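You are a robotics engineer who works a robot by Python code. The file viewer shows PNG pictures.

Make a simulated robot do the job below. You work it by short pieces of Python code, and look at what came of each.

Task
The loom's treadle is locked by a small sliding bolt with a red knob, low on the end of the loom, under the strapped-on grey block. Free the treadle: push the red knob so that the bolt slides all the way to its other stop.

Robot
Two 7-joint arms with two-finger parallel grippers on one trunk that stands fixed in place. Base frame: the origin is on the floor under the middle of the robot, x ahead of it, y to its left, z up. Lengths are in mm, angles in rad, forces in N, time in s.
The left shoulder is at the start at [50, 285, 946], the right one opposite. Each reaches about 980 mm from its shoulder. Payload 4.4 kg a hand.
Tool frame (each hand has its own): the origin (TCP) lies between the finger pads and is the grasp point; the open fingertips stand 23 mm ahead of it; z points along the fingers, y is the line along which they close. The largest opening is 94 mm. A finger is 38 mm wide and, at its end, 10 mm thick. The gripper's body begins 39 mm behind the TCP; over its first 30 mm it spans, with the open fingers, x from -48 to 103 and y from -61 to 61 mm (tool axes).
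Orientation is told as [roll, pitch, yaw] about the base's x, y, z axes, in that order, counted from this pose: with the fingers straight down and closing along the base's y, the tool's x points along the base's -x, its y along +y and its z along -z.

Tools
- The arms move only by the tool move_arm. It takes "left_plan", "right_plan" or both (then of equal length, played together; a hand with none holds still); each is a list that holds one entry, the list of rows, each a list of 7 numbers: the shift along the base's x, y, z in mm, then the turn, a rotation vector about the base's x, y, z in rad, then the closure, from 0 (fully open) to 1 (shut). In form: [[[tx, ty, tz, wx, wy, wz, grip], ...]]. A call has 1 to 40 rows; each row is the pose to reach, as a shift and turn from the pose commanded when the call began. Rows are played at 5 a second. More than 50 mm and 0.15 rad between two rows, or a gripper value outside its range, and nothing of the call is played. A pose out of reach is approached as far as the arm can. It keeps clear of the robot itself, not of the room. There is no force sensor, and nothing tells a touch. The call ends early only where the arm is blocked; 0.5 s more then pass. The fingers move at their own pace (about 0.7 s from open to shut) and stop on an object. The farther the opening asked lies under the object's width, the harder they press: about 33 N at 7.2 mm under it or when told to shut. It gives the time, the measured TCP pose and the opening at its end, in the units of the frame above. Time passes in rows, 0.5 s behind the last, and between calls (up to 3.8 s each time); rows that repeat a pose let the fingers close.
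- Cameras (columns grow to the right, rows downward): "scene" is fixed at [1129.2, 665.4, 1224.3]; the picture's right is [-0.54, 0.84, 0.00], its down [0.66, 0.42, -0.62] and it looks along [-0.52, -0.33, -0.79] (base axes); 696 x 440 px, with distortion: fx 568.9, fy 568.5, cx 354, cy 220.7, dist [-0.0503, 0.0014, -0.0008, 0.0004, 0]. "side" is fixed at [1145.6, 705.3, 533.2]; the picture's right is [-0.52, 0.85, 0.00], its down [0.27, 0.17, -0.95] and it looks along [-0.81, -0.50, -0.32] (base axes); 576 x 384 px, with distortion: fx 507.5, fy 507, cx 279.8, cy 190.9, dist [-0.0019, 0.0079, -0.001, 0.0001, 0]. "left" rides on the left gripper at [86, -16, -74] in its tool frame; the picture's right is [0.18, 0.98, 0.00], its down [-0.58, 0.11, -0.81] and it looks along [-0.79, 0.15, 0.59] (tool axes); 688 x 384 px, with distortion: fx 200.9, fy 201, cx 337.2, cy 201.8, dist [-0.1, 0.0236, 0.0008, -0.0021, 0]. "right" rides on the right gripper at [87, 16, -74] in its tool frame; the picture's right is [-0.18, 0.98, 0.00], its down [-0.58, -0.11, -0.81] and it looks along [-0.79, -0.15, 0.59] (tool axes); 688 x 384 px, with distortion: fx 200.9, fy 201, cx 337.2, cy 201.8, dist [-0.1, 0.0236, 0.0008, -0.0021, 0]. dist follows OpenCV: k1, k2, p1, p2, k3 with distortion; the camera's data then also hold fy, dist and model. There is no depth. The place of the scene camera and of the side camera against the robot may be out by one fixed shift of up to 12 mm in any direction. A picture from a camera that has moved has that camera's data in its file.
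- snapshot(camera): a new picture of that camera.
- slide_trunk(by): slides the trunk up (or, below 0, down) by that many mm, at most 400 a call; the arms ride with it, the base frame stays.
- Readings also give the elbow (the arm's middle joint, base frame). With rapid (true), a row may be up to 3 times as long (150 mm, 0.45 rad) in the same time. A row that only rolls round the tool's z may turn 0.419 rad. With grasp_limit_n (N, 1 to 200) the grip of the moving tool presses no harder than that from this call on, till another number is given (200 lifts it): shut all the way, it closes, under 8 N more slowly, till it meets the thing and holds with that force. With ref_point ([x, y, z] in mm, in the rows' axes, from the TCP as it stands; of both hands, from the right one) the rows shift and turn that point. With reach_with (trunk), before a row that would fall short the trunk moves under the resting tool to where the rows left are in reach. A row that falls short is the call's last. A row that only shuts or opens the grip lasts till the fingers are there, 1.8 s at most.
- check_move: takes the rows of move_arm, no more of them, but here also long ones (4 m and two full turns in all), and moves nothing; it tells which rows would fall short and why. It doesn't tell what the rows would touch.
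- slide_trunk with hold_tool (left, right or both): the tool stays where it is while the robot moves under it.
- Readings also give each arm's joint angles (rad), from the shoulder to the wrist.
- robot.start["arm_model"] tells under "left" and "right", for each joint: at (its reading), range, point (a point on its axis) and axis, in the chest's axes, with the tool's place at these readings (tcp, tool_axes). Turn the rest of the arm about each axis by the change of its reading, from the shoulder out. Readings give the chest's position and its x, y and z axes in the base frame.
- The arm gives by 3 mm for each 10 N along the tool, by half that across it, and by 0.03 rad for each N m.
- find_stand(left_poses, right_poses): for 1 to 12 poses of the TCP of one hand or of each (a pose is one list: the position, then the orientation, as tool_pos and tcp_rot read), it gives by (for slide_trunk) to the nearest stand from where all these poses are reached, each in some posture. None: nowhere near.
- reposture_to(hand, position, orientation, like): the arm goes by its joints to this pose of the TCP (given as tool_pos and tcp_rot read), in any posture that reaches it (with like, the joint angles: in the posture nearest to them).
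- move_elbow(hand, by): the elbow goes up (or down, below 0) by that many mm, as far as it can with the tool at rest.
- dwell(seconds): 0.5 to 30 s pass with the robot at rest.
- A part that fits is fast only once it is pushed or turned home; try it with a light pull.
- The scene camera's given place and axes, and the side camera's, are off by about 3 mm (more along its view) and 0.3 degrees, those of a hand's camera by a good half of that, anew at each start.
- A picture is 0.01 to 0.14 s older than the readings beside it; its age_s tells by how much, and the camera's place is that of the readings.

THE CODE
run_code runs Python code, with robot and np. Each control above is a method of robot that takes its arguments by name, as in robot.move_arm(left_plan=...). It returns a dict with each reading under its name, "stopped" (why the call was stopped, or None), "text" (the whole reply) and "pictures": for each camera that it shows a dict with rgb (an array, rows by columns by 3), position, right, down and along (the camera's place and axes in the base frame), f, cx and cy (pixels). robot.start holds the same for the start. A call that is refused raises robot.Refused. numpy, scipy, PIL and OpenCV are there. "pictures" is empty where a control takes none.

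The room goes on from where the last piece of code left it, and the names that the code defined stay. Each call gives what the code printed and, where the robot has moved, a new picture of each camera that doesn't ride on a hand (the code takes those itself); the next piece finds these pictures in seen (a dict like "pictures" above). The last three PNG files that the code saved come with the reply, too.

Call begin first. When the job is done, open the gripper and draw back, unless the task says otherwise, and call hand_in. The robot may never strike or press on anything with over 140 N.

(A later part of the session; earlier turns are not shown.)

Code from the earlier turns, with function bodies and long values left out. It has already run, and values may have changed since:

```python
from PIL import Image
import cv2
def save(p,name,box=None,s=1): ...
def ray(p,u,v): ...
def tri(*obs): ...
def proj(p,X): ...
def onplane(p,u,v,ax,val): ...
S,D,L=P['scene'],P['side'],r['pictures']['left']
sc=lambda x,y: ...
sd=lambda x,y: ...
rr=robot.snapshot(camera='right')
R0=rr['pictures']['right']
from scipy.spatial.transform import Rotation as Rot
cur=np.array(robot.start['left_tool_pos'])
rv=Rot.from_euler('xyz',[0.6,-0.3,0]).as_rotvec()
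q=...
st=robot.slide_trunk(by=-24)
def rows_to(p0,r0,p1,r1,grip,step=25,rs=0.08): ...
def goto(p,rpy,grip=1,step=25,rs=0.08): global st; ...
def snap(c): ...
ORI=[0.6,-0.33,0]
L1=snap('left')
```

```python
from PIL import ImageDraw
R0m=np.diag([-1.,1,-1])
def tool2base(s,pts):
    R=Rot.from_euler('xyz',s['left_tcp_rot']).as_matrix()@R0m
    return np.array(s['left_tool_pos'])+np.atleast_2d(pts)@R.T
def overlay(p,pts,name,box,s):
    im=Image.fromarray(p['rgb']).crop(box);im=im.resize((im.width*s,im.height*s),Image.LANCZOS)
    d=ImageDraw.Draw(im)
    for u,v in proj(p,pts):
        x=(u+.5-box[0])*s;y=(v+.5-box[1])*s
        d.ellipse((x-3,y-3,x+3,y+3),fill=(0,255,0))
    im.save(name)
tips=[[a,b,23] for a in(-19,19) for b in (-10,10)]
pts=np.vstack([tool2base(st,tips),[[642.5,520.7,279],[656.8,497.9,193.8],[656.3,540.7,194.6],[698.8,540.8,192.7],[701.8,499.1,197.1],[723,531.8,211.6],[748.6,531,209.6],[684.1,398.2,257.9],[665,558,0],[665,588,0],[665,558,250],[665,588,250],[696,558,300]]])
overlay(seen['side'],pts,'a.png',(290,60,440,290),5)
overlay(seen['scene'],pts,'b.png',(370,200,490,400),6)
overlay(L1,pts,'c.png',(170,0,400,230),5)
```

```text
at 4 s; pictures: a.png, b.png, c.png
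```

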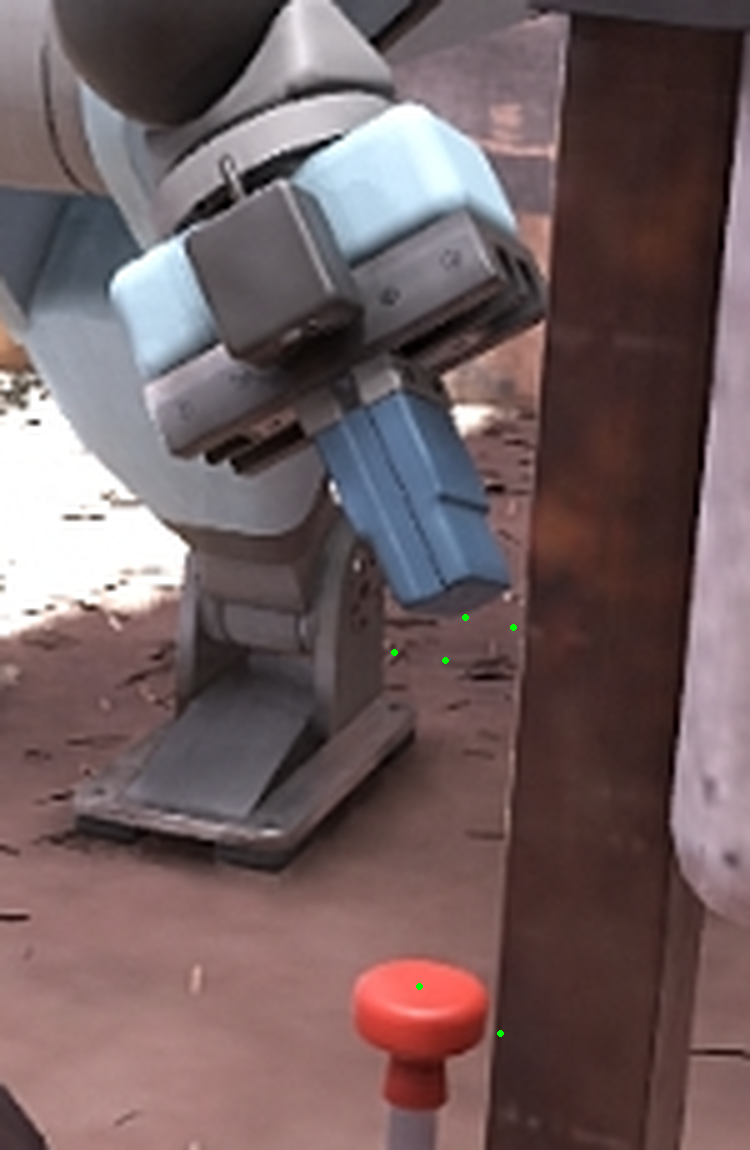

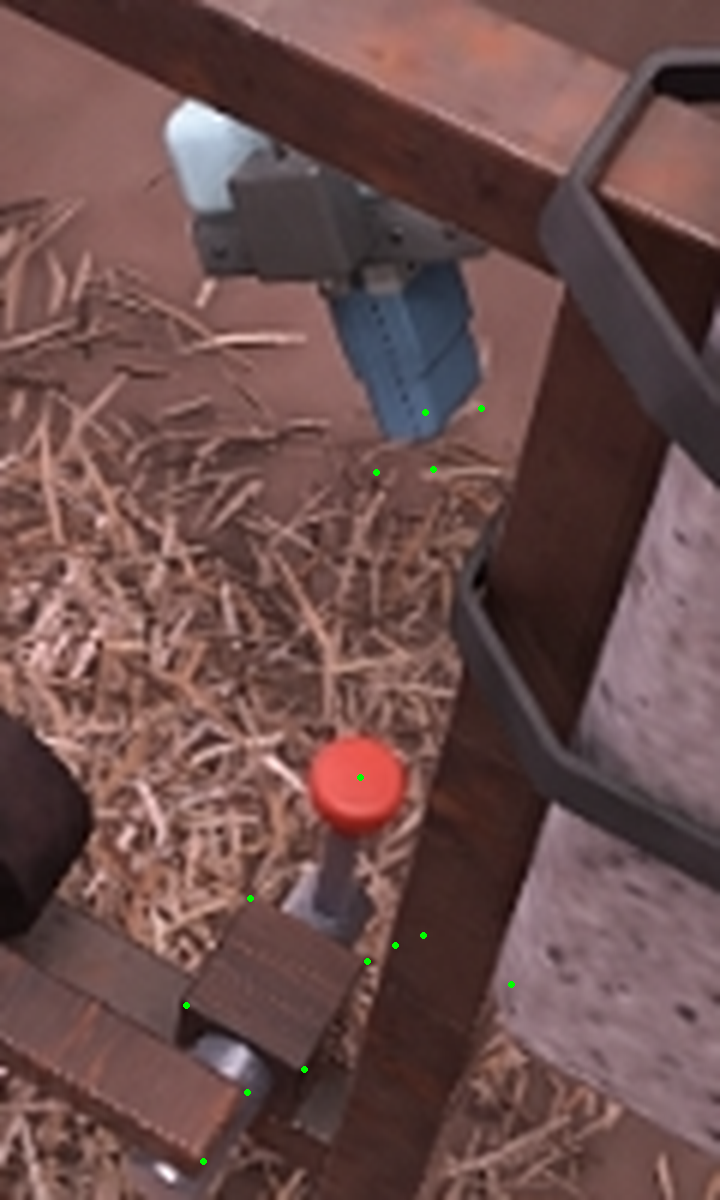

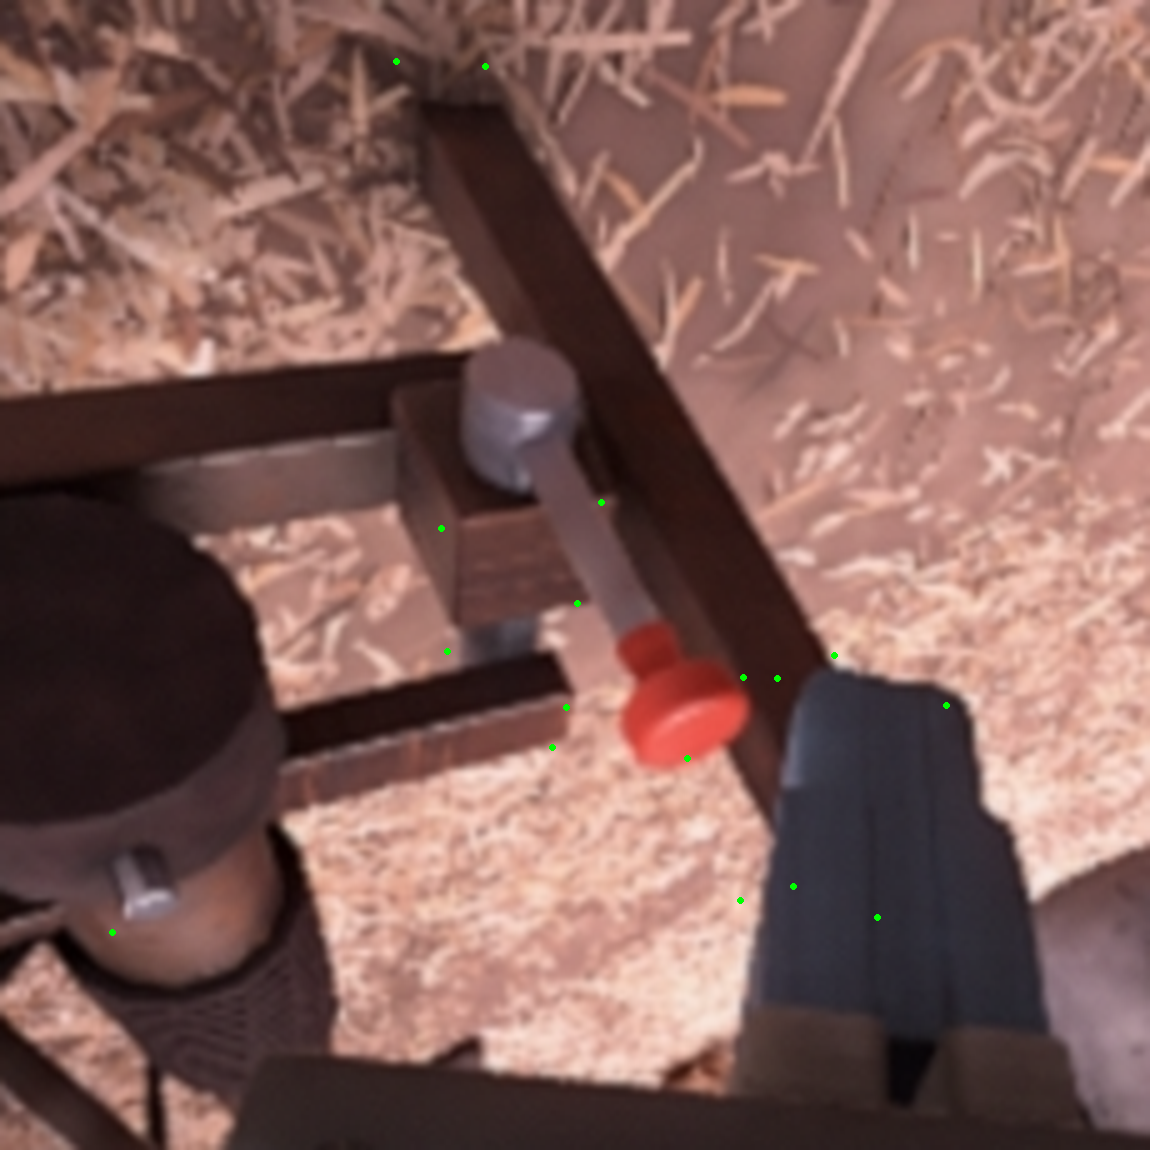

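```python
def red(p,near=None,rad=40):
    a=p['rgb'].astype(float)
    m=((a[...,0]>130)&(a[...,0]>1.9*a[...,1])&(a[...,0]>1.9*a[...,2])).astype(np.uint8)
    n,lab,stt,c=cv2.connectedComponentsWithStats(m)
    i=1+np.argmax(stt[1:,4])
    return c[i].round(1),stt[i]
st1=st;seen1=seen
goto([560,520,275],ORI)
L2=snap('left');st2=st;S2=snap('scene');D2=snap('side')
goto([610,470,320],ORI)
L3=snap('left');st3=st
for p in (L1,L2,L3): print(red(p),p['position'])
save(L2,'a.png',(170,40,420,260),5)
save(L3,'b.png',(220,0,470,230),5)
```

```text
None
time_s: 5.6
left_tool_pos: [560.0, 518.8, 275.6]
left_tcp_rot: [0.599, -0.326, -0.001]
left_finger_gap: 0.2
left_joint angles: [0.183, 0.363, -0.211, 1.126, -0.295, -1.079, 0.412]
left_elbow: [140.5, 430.1, 538.2]
right_tool_pos: [432.0, 2.0, 484.4]
right_tcp_rot: [0.001, -0.001, -0.002]
right_finger_gap: 94.0
right_joint angles: [0.637, 0.255, -1.222, 1.763, 0.689, -1.731, 1.265]
right_elbow: [297.5, -372.6, 595.4]
left joints allow a turn about the tool's z of: [4.538, -0.698]
trunk travel left (down, up): [-1.0, 562.0]
chest position: [0.5, 0.4, 923.3]
chest axes: [[1.0, 0.0, 0.0001], [0.0, 1.0, 0.0001], [-0.0001, -0.0001, 1.0]]
None
time_s: 6.8
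left_tool_pos: [610.2, 471.0, 319.5]
left_tcp_rot: [0.6, -0.325, 0.001]
left_finger_gap: 0.2
left_joint angles: [0.278, 0.304, -0.237, 1.152, -0.319, -1.201, 0.382]
left_elbow: [177.7, 408.1, 542.5]
right_tool_pos: [432.0, 2.0, 484.3]
right_tcp_rot: [0.001, 0.001, -0.002]
right_finger_gap: 94.0
right_joint angles: [0.637, 0.255, -1.222, 1.763, 0.689, -1.731, 1.265]
right_elbow: [297.5, -372.6, 595.4]
left joints allow a turn about the tool's z of: [4.014, -0.524]
trunk travel left (down, up): [-1.0, 562.0]
chest position: [0.6, 0.6, 923.3]
chest axes: [[1.0, 0.0, 0.0], [0.0, 1.0, -0.0001], [0.0, 0.0001, 1.0]]
(array([304.6, 141.3]), array([294, 126,  26,  27, 420], dtype=int32)) [449.9 424.4 372.4]
(array([302.3, 212.1]), array([292, 205,  25,  13, 154], dtype=int32)) [460.6 467.2 296.5]
(array([341.2, 125.8]), array([327, 111,  34,  27, 375], dtype=int32)) [509.9 418.3 340.9]
at 7 s; pictures: scene, side, a.png, b.png
```

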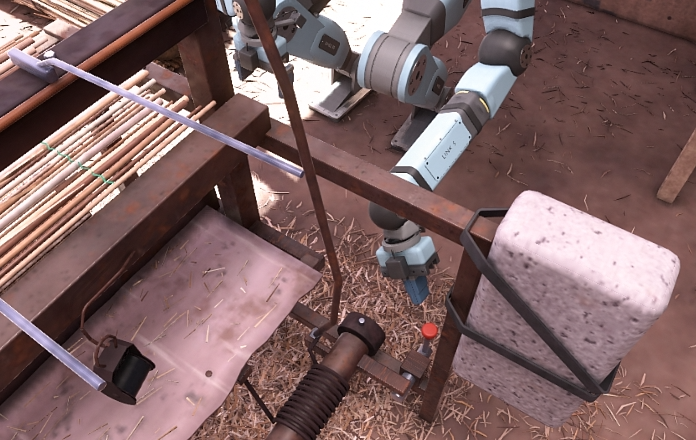

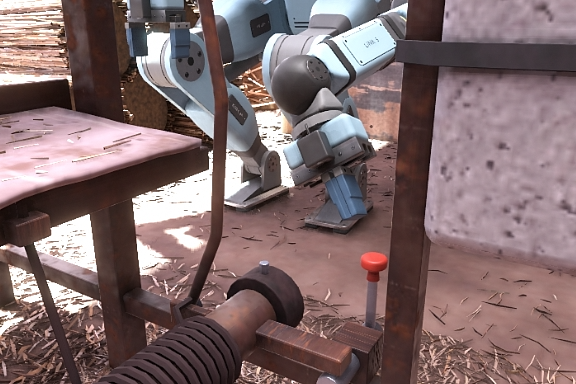

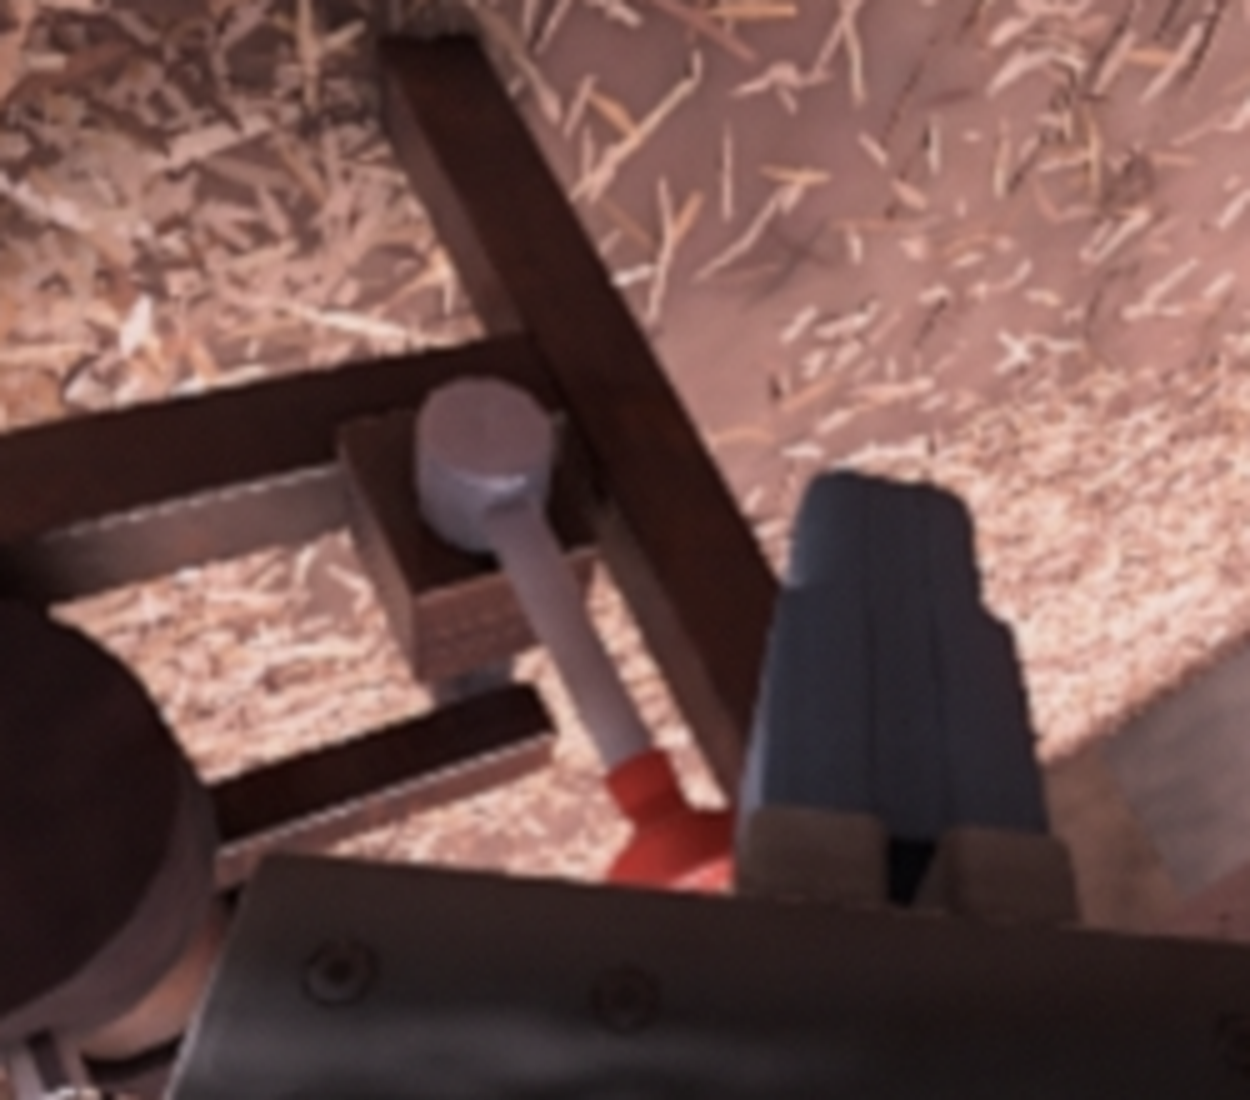

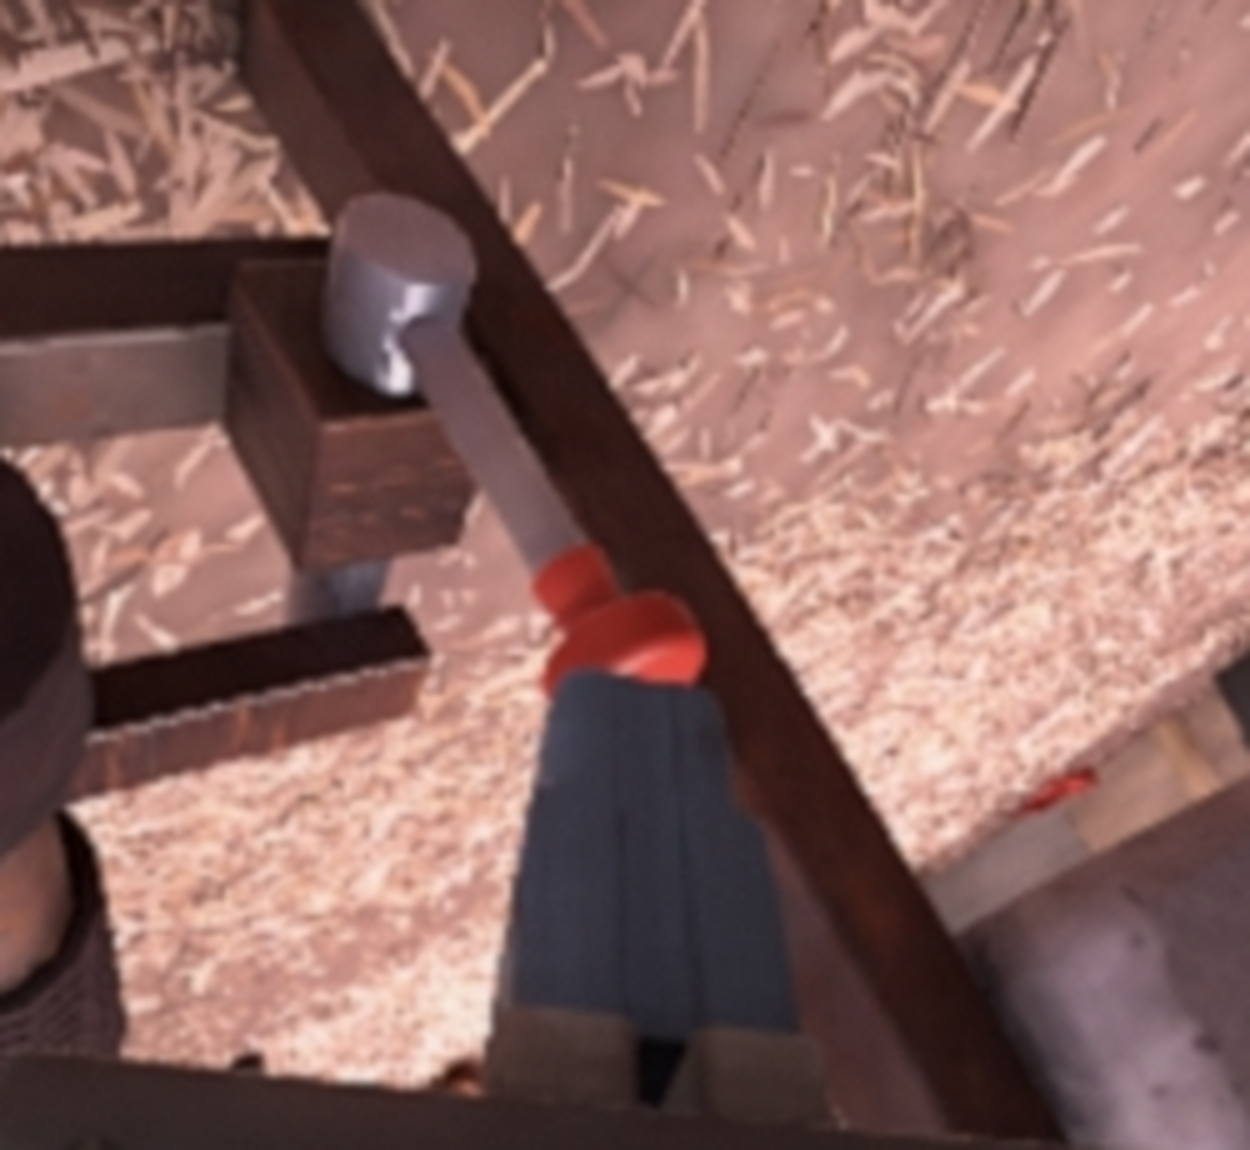

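```python
l1=lambda x,y:(L1,170+x/5-.5,y/5-.5)
l2=lambda x,y:(L2,170+x/5-.5,40+y/5-.5)
l3=lambda x,y:(L3,220+x/5-.5,y/5-.5)
print('neck bottom',tri(l1(643,645),l2(637,772),l3(567,570)))
print('bolt end',tri(l1(520,376),l2(484,428),l3(408,243)))
print('guide corner near top -y',tri(l1(457,517),l2(416,600),l3(324,420)))
print('guide corner far top -y',tri(l1(455,622),l2(417,682),l3(302,570)))
print('guide corner near bottom -y',tri(l1(395,390),l2(340,430),l3(241,265)))
print('arm corner',tri(l1(573,694),l2(555,733),l3(430,657)))
print('knob centre',tri(l1(686,714),l3(626,655)))
print('post outer edge',onplane(*l3(720,560),0,667),onplane(*l2(700,440),0,667),onplane(*l1(700,440),0,667))
print('post inner far edge',onplane(*l3(300,180),0,697),onplane(*l2(680,710),0,697),onplane(*l3(940,1110),0,697))
print('neck by fixed',tri(sc(634,350),sd(765,303)))
```

```text
neck bottom (array([643.5, 526.2, 246.2]), [1.4, 0.9, 1.1])
bolt end (array([635.8, 527.5, 169.9]), [1.2, 0.5, 0.7])
guide corner near top -y (array([657.1, 504.4, 190.8]), [1.3, 0.9, 0.5])
guide corner far top -y (array([701.2, 505.5, 188.9]), [0.8, 0.2, 0.7])
guide corner near bottom -y (array([657.4, 505.1, 146.6]), [1.4, 0.7, 0.7])
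arm corner (array([724.8, 537.4, 205.4]), [1.0, 0.3, 0.8])
knob centre (array([637.7, 523.3, 269.3]), [1.3, 1.3])
post outer edge [667.  586.6 232.6] [667.  589.6 163.4] [667.  586.7 168. ]
post inner far edge [697.  560.3  59.6] [697.  562.6 220.3] [697.  587.  369.5]
neck by fixed (array([651.8, 523.4, 254.2]), [1.5, 1.5])
at 7 s; pictures: none, as the robot has not moved
```

```python
cur=np.array(st['left_tool_pos'])
q=robot.check_move(left_plan=[[list(map(float,np.array(p)-cur))+[0,0,0,1] for p in ([686,490,320],[686,522,277],[686,522,270],[580,522,277])]])
print(q['text'])
goto([684,488,320],ORI,step=12)
L4=snap('left');save(L4,'c.png',None,2)
save(snap('side'),'a.png',(250,100,450,340),5)
```

```text
every row is in reach
None
time_s: 8.6
left_tool_pos: [683.3, 488.6, 318.9]
left_tcp_rot: [0.598, -0.331, 0.0]
left_finger_gap: 0.2
left_joint angles: [0.497, 0.264, -0.25, 0.827, -0.332, -1.077, 0.377]
left_elbow: [258.9, 388.8, 574.0]
right_tool_pos: [432.0, 2.0, 484.3]
right_tcp_rot: [0.001, -0.001, -0.002]
right_finger_gap: 94.0
right_joint angles: [0.637, 0.255, -1.222, 1.763, 0.689, -1.731, 1.265]
right_elbow: [297.5, -372.6, 595.4]
left joints allow a turn about the tool's z of: [3.84, -2.443]
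trunk travel left (down, up): [-1.0, 562.0]
chest position: [0.6, 0.5, 923.3]
chest axes: [[1.0, 0.0, 0.0], [0.0, 1.0, 0.0], [0.0, 0.0, 1.0]]
at 9 s; pictures: scene, side, c.png, a.png
```

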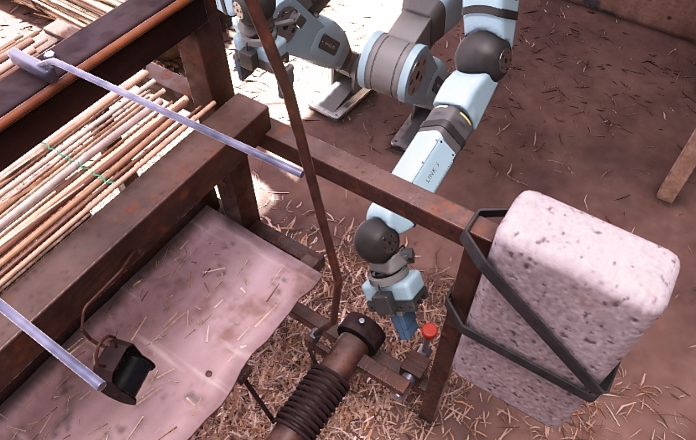

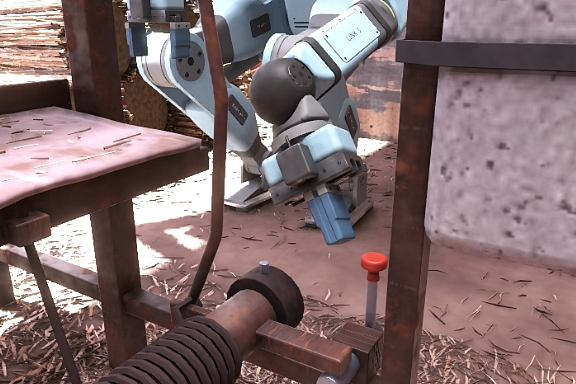

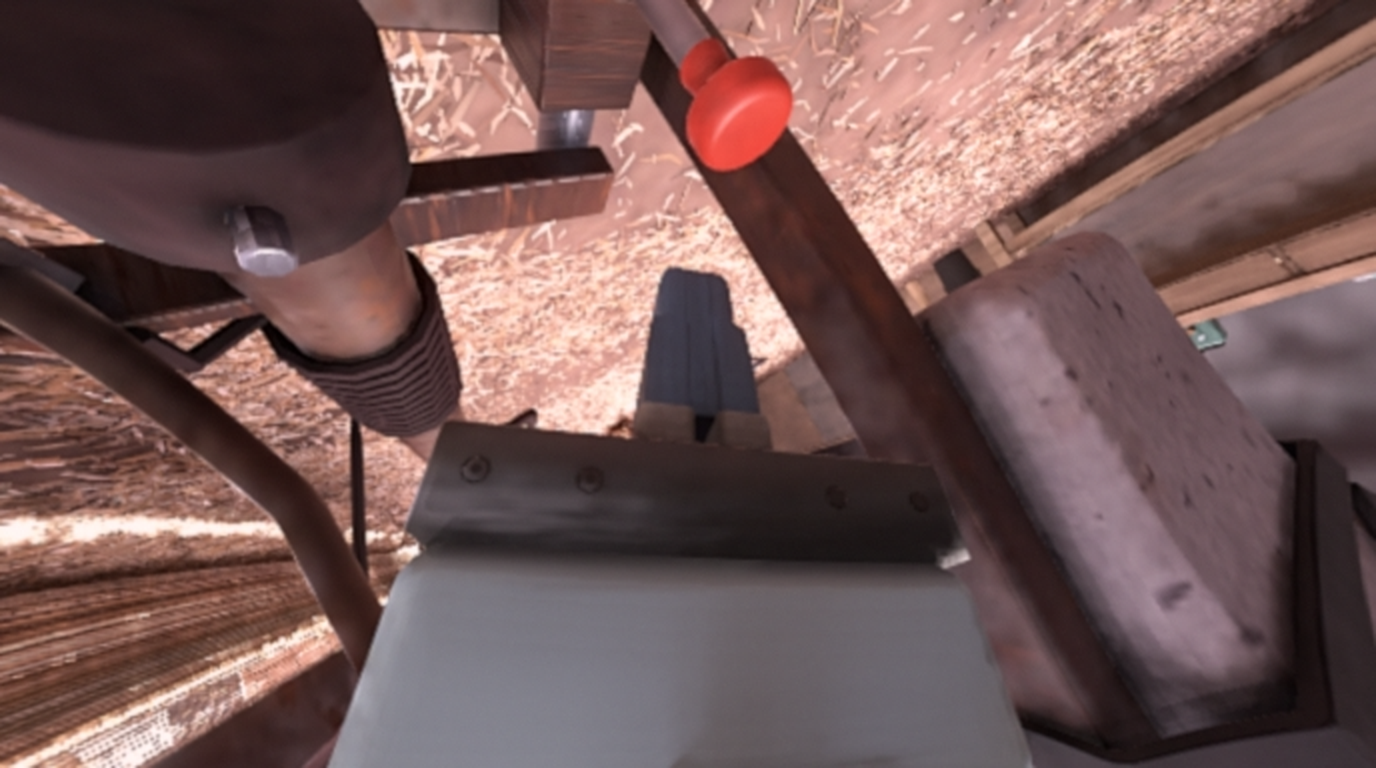

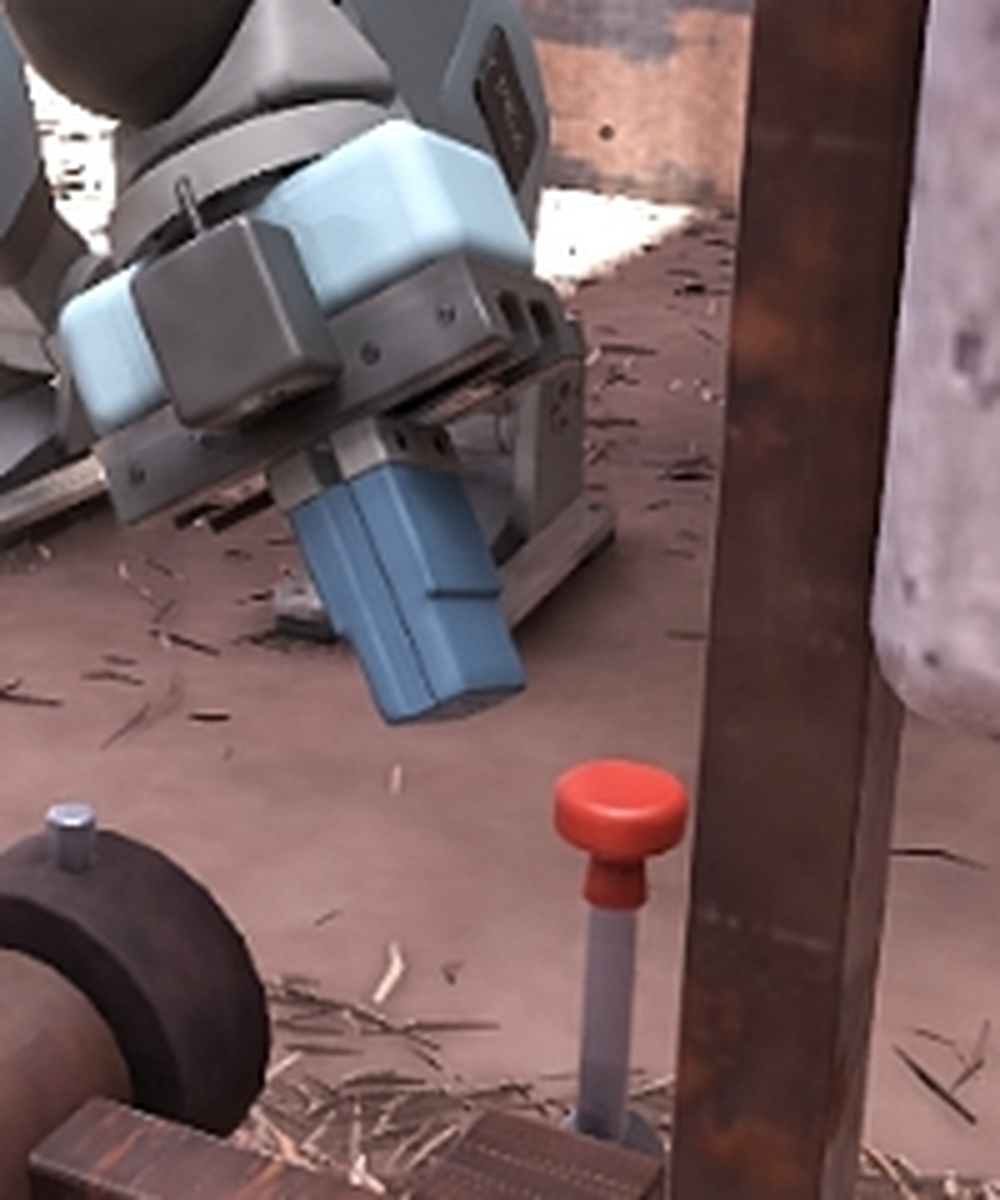

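```python
print('knob centre',tri(l1(686,714),l3(626,655),(L4,739/2-.5,114/2-.5)))
print('post inner',onplane(L4,800/2,330/2,0,697),onplane(L4,700/2,165/2,0,697))
goto([687,508,296],ORI,step=8)
goto([687,521,277],ORI,step=6)
L5=snap('left');save(L5,'c.png',None,2)
save(snap('side'),'a.png',(270,130,450,340),5)
save(snap('scene'),'b.png',(350,250,480,400),6)
```

```text
knob centre (array([646.9, 529. , 264.1]), [1.5, 1.9, 0.9])
post inner [697.  558.  319.8] [697.  558.3 234.2]
None
time_s: 9.9
left_tool_pos: [686.8, 507.1, 298.5]
left_tcp_rot: [0.598, -0.333, 0.001]
left_finger_gap: 0.2
left_joint angles: [0.546, 0.264, -0.255, 0.682, -0.344, -0.977, 0.401]
left_elbow: [277.6, 391.6, 587.1]
right_tool_pos: [432.0, 2.0, 484.3]
right_tcp_rot: [0.001, -0.001, -0.002]
right_finger_gap: 94.0
right_joint angles: [0.637, 0.255, -1.222, 1.763, 0.689, -1.731, 1.265]
right_elbow: [297.5, -372.6, 595.4]
left joints allow a turn about the tool's z of: [3.84, -2.793]
trunk travel left (down, up): [-1.0, 562.0]
chest position: [0.6, 0.5, 923.3]
chest axes: [[1.0, 0.0, 0.0001], [0.0, 1.0, 0.0], [-0.0001, 0.0, 1.0]]
None
time_s: 11.3
left_tool_pos: [686.7, 521.4, 275.4]
left_tcp_rot: [0.598, -0.333, 0.001]
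left_finger_gap: 0.2
left_joint angles: [0.607, 0.255, -0.267, 0.51, -0.368, -0.869, 0.442]
left_elbow: [297.8, 386.8, 596.8]
right_tool_pos: [431.9, 2.0, 484.3]
right_tcp_rot: [0.001, -0.001, -0.002]
right_finger_gap: 94.0
right_joint angles: [0.637, 0.255, -1.222, 1.763, 0.689, -1.731, 1.265]
right_elbow: [297.5, -372.6, 595.4]
left joints allow a turn about the tool's z of: [3.665, -2.793]
trunk travel left (down, up): [-1.0, 562.0]
chest position: [0.6, 0.5, 923.3]
chest axes: [[1.0, 0.0, 0.0], [0.0, 1.0, -0.0001], [0.0, 0.0001, 1.0]]
at 11 s; pictures: scene, side, c.png, a.png, b.png
```

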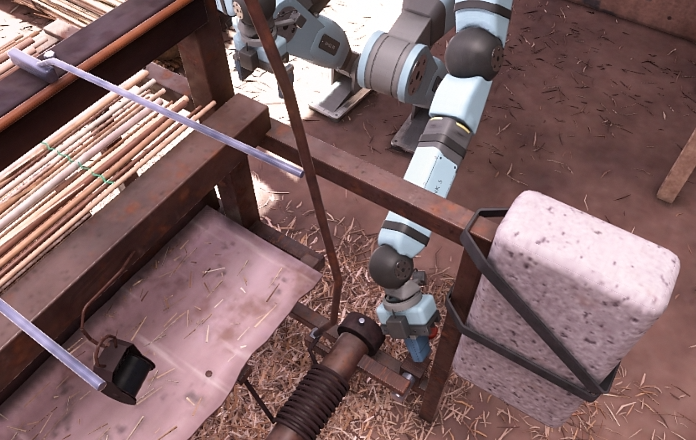

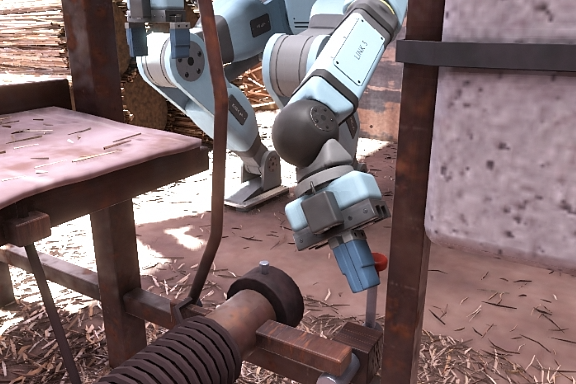

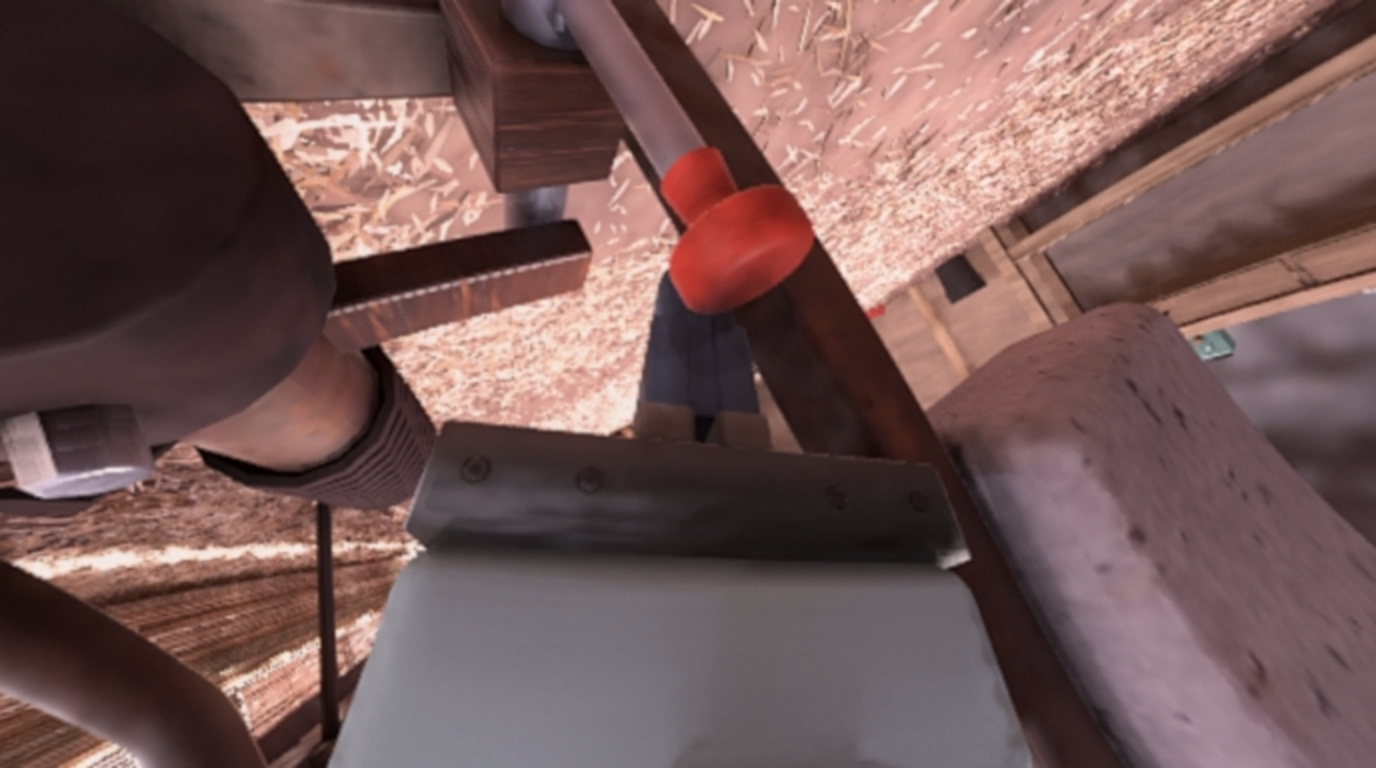

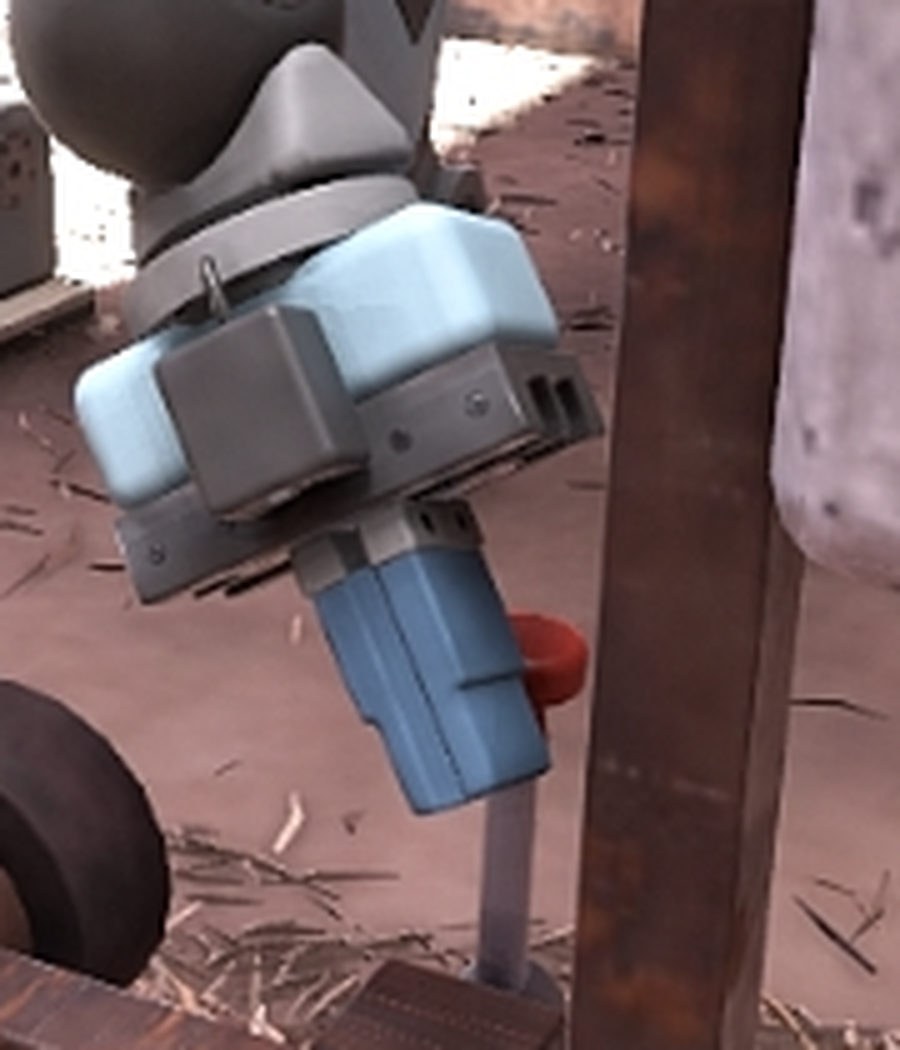

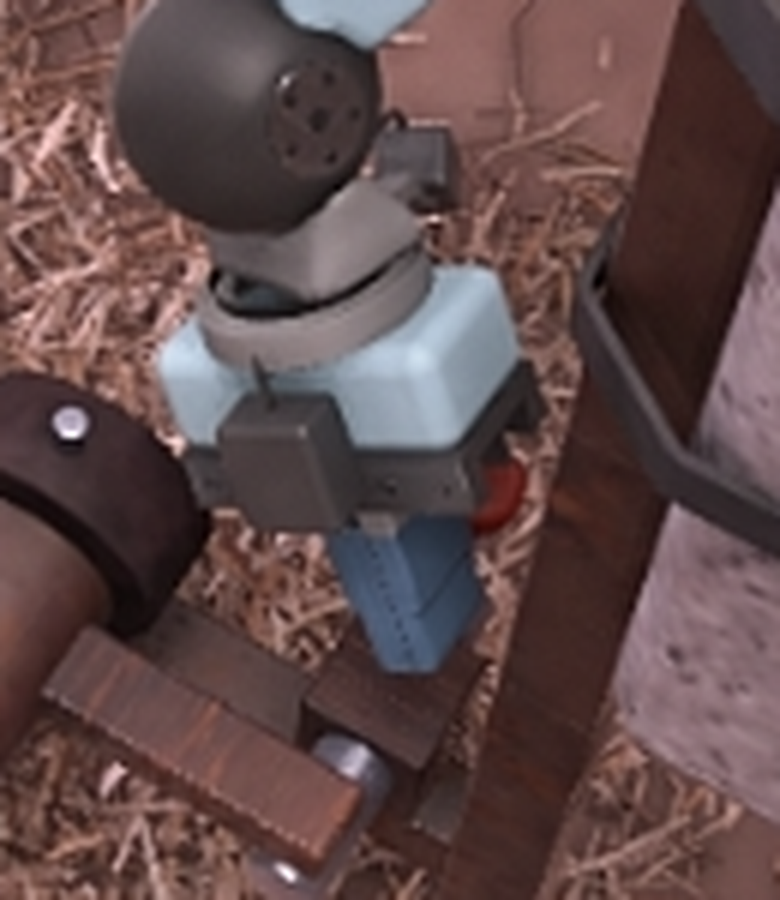

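```python
print('knob centre',tri(l1(686,714),(L5,741/2-.5,250/2-.5),(L4,739/2-.5,114/2-.5)))
def rel(d,step=3,grip=1):
    global st
    d=np.array(d,float);n=int(max(1,np.ceil(np.linalg.norm(d)/step)))
    st=robot.move_arm(left_plan=[[[float(x) for x in d*i/n]+[0,0,0,grip] for i in range(1,n+1)]])
    print(st['stopped'],st['time_s'],st['left_tool_pos'],st['left_tcp_rot'],st['left_finger_gap'])
rel([-3,2.5,0])
rel([-12,0,0],2)
rel([-15,0,0],2.5)
L6=snap('left');save(L6,'c.png',None,2)
save(snap('side'),'a.png',(270,174,450,384),5)
save(snap('scene'),'b.png',(350,270,480,420),6)
```

```text
knob centre (array([646.1, 527.9, 265.1]), [0.9, 1.3, 0.9])
None 11.9 [683.3, 523.9, 275.9] [0.598, -0.333, 0.001] 0.2
None 13.4 [675.1, 523.2, 276.8] [0.603, -0.332, -0.002] 0.2
None 14.9 [658.8, 522.8, 276.6] [0.603, -0.332, 0.0] 0.2
at 15 s; pictures: scene, side, c.png, a.png, b.png
```

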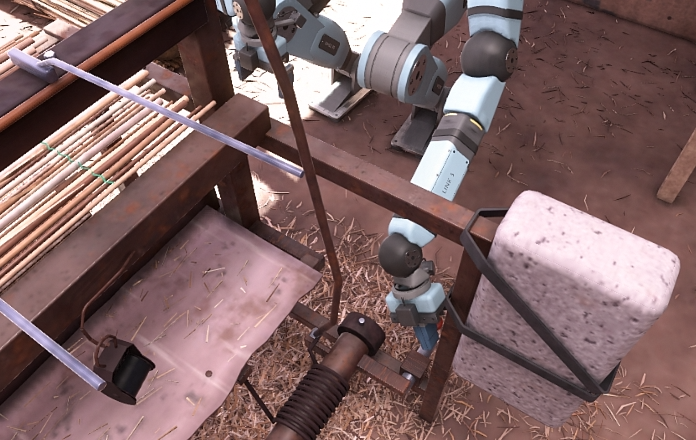

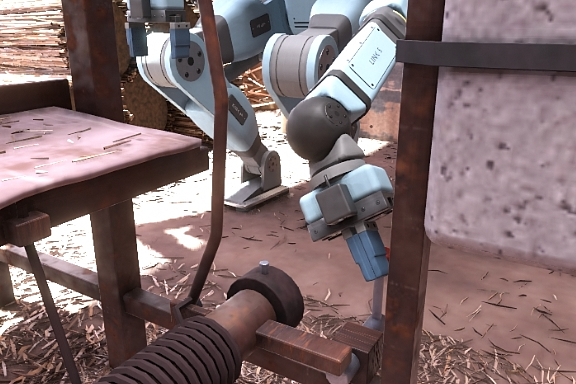

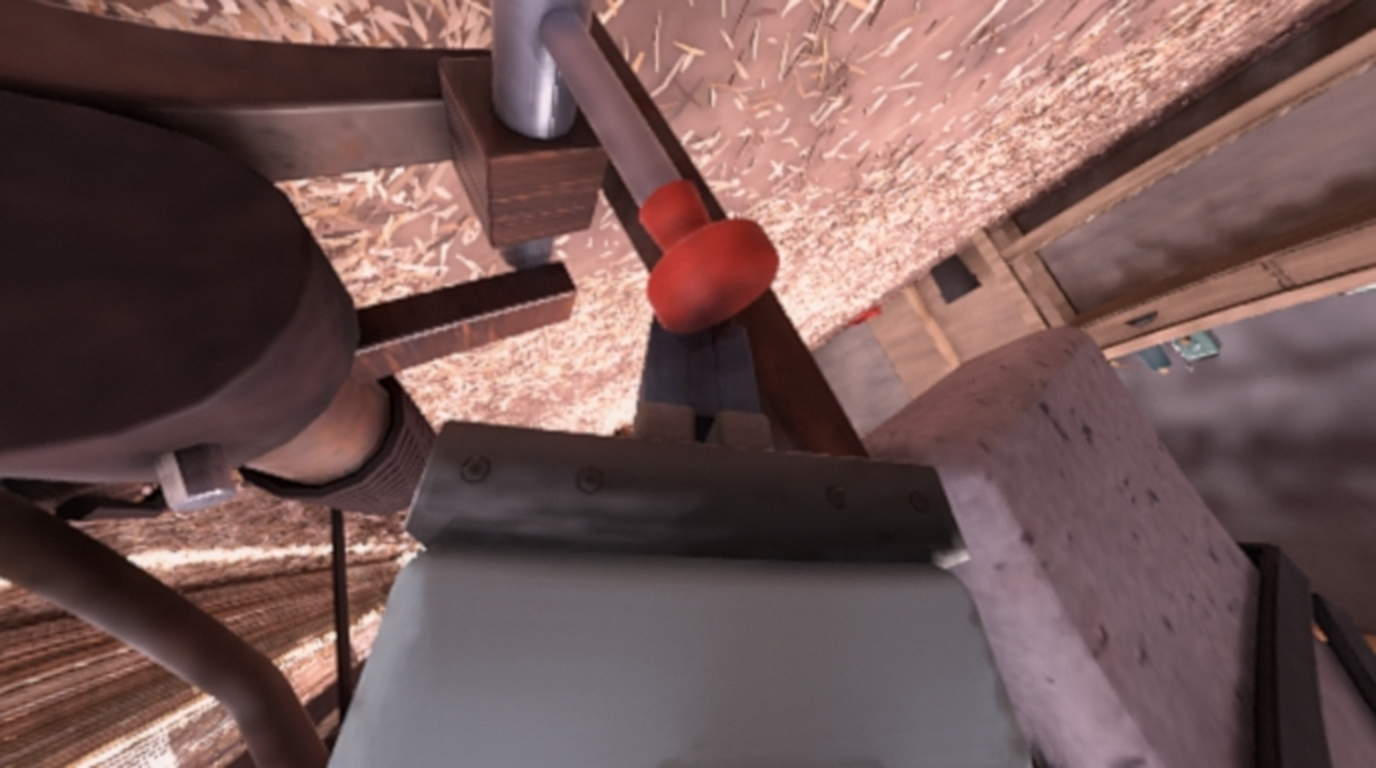

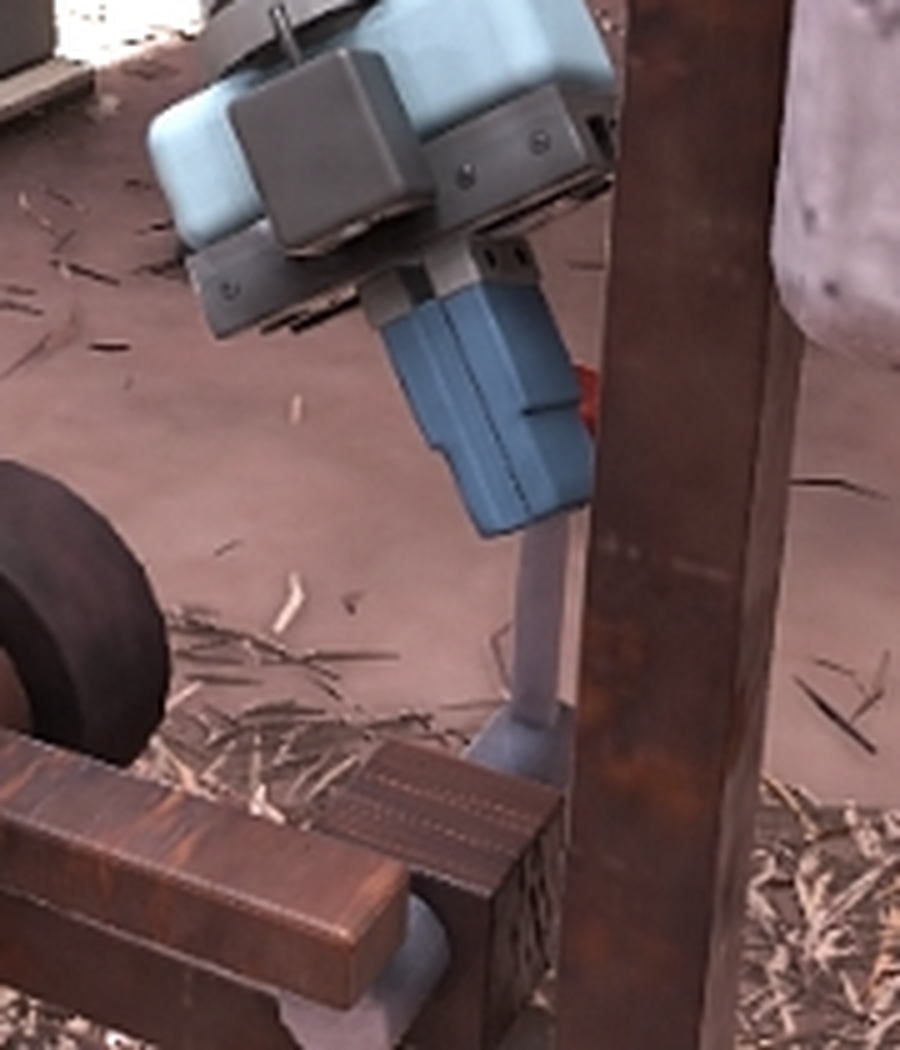

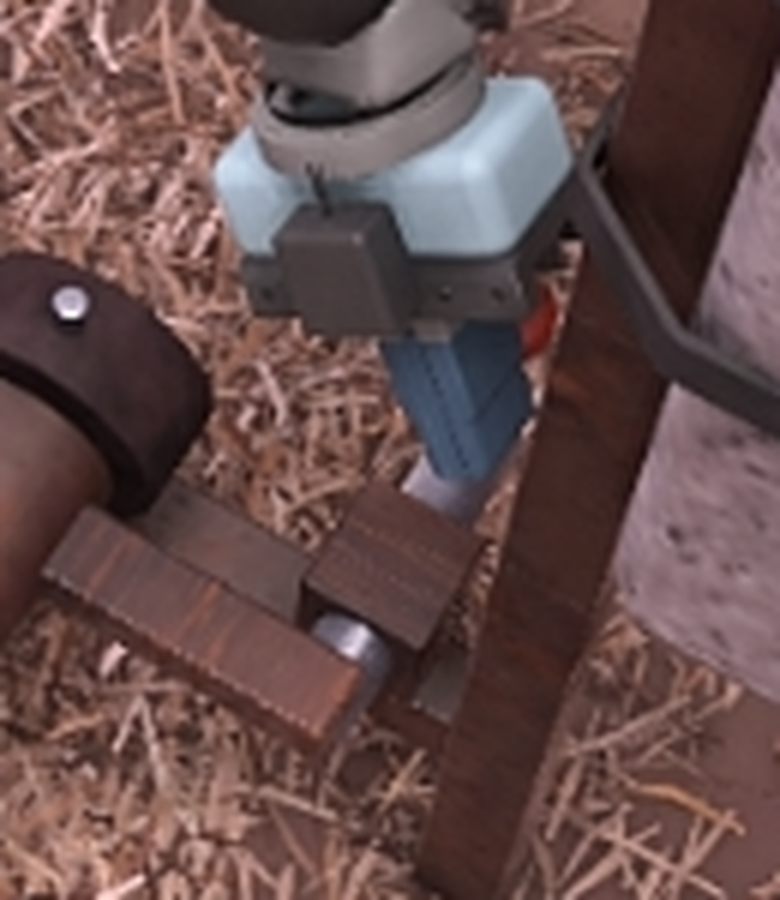

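```python
cmdx=656.7
for i in range(9):
    x0=st['left_tool_pos'][0]
    rel([-5,0,0],2.5);cmdx-=5
    lag=st['left_tool_pos'][0]-cmdx
    print('   cmd',round(cmdx,1),'lag',round(lag,1),red(snap('left'))[0])
    if st['stopped'] or lag>5.5: break
L7=snap('left');save(L7,'c.png',None,2)
save(snap('side'),'a.png',(270,174,450,384),5)
save(snap('scene'),'b.png',(350,270,480,420),6)
```

```text
None 15.7 [653.7, 524.8, 276.3] [0.605, -0.333, -0.002] 0.2
   cmd 651.7 lag 2.0 [348.5 126.9]
None 16.5 [649.0, 523.7, 276.3] [0.605, -0.333, -0.002] 0.2
   cmd 646.7 lag 2.3 [347.9 126.9]
None 17.1 [642.8, 524.3, 275.9] [0.607, -0.331, -0.001] 0.2
   cmd 641.7 lag 1.1 [343.8 133.6]
None 17.8 [640.7, 524.2, 277.8] [0.606, -0.333, -0.003] 0.2
   cmd 636.7 lag 4.0 [348.3 127.7]
None 18.5 [633.2, 523.3, 277.5] [0.604, -0.333, -0.003] 0.2
   cmd 631.7 lag 1.5 [346.3 127.8]
None 19.3 [633.8, 525.1, 277.5] [0.604, -0.342, -0.001] 0.2
   cmd 626.7 lag 7.1 [346.2 128. ]
at 19 s; pictures: scene, side, c.png, a.png, b.png
```

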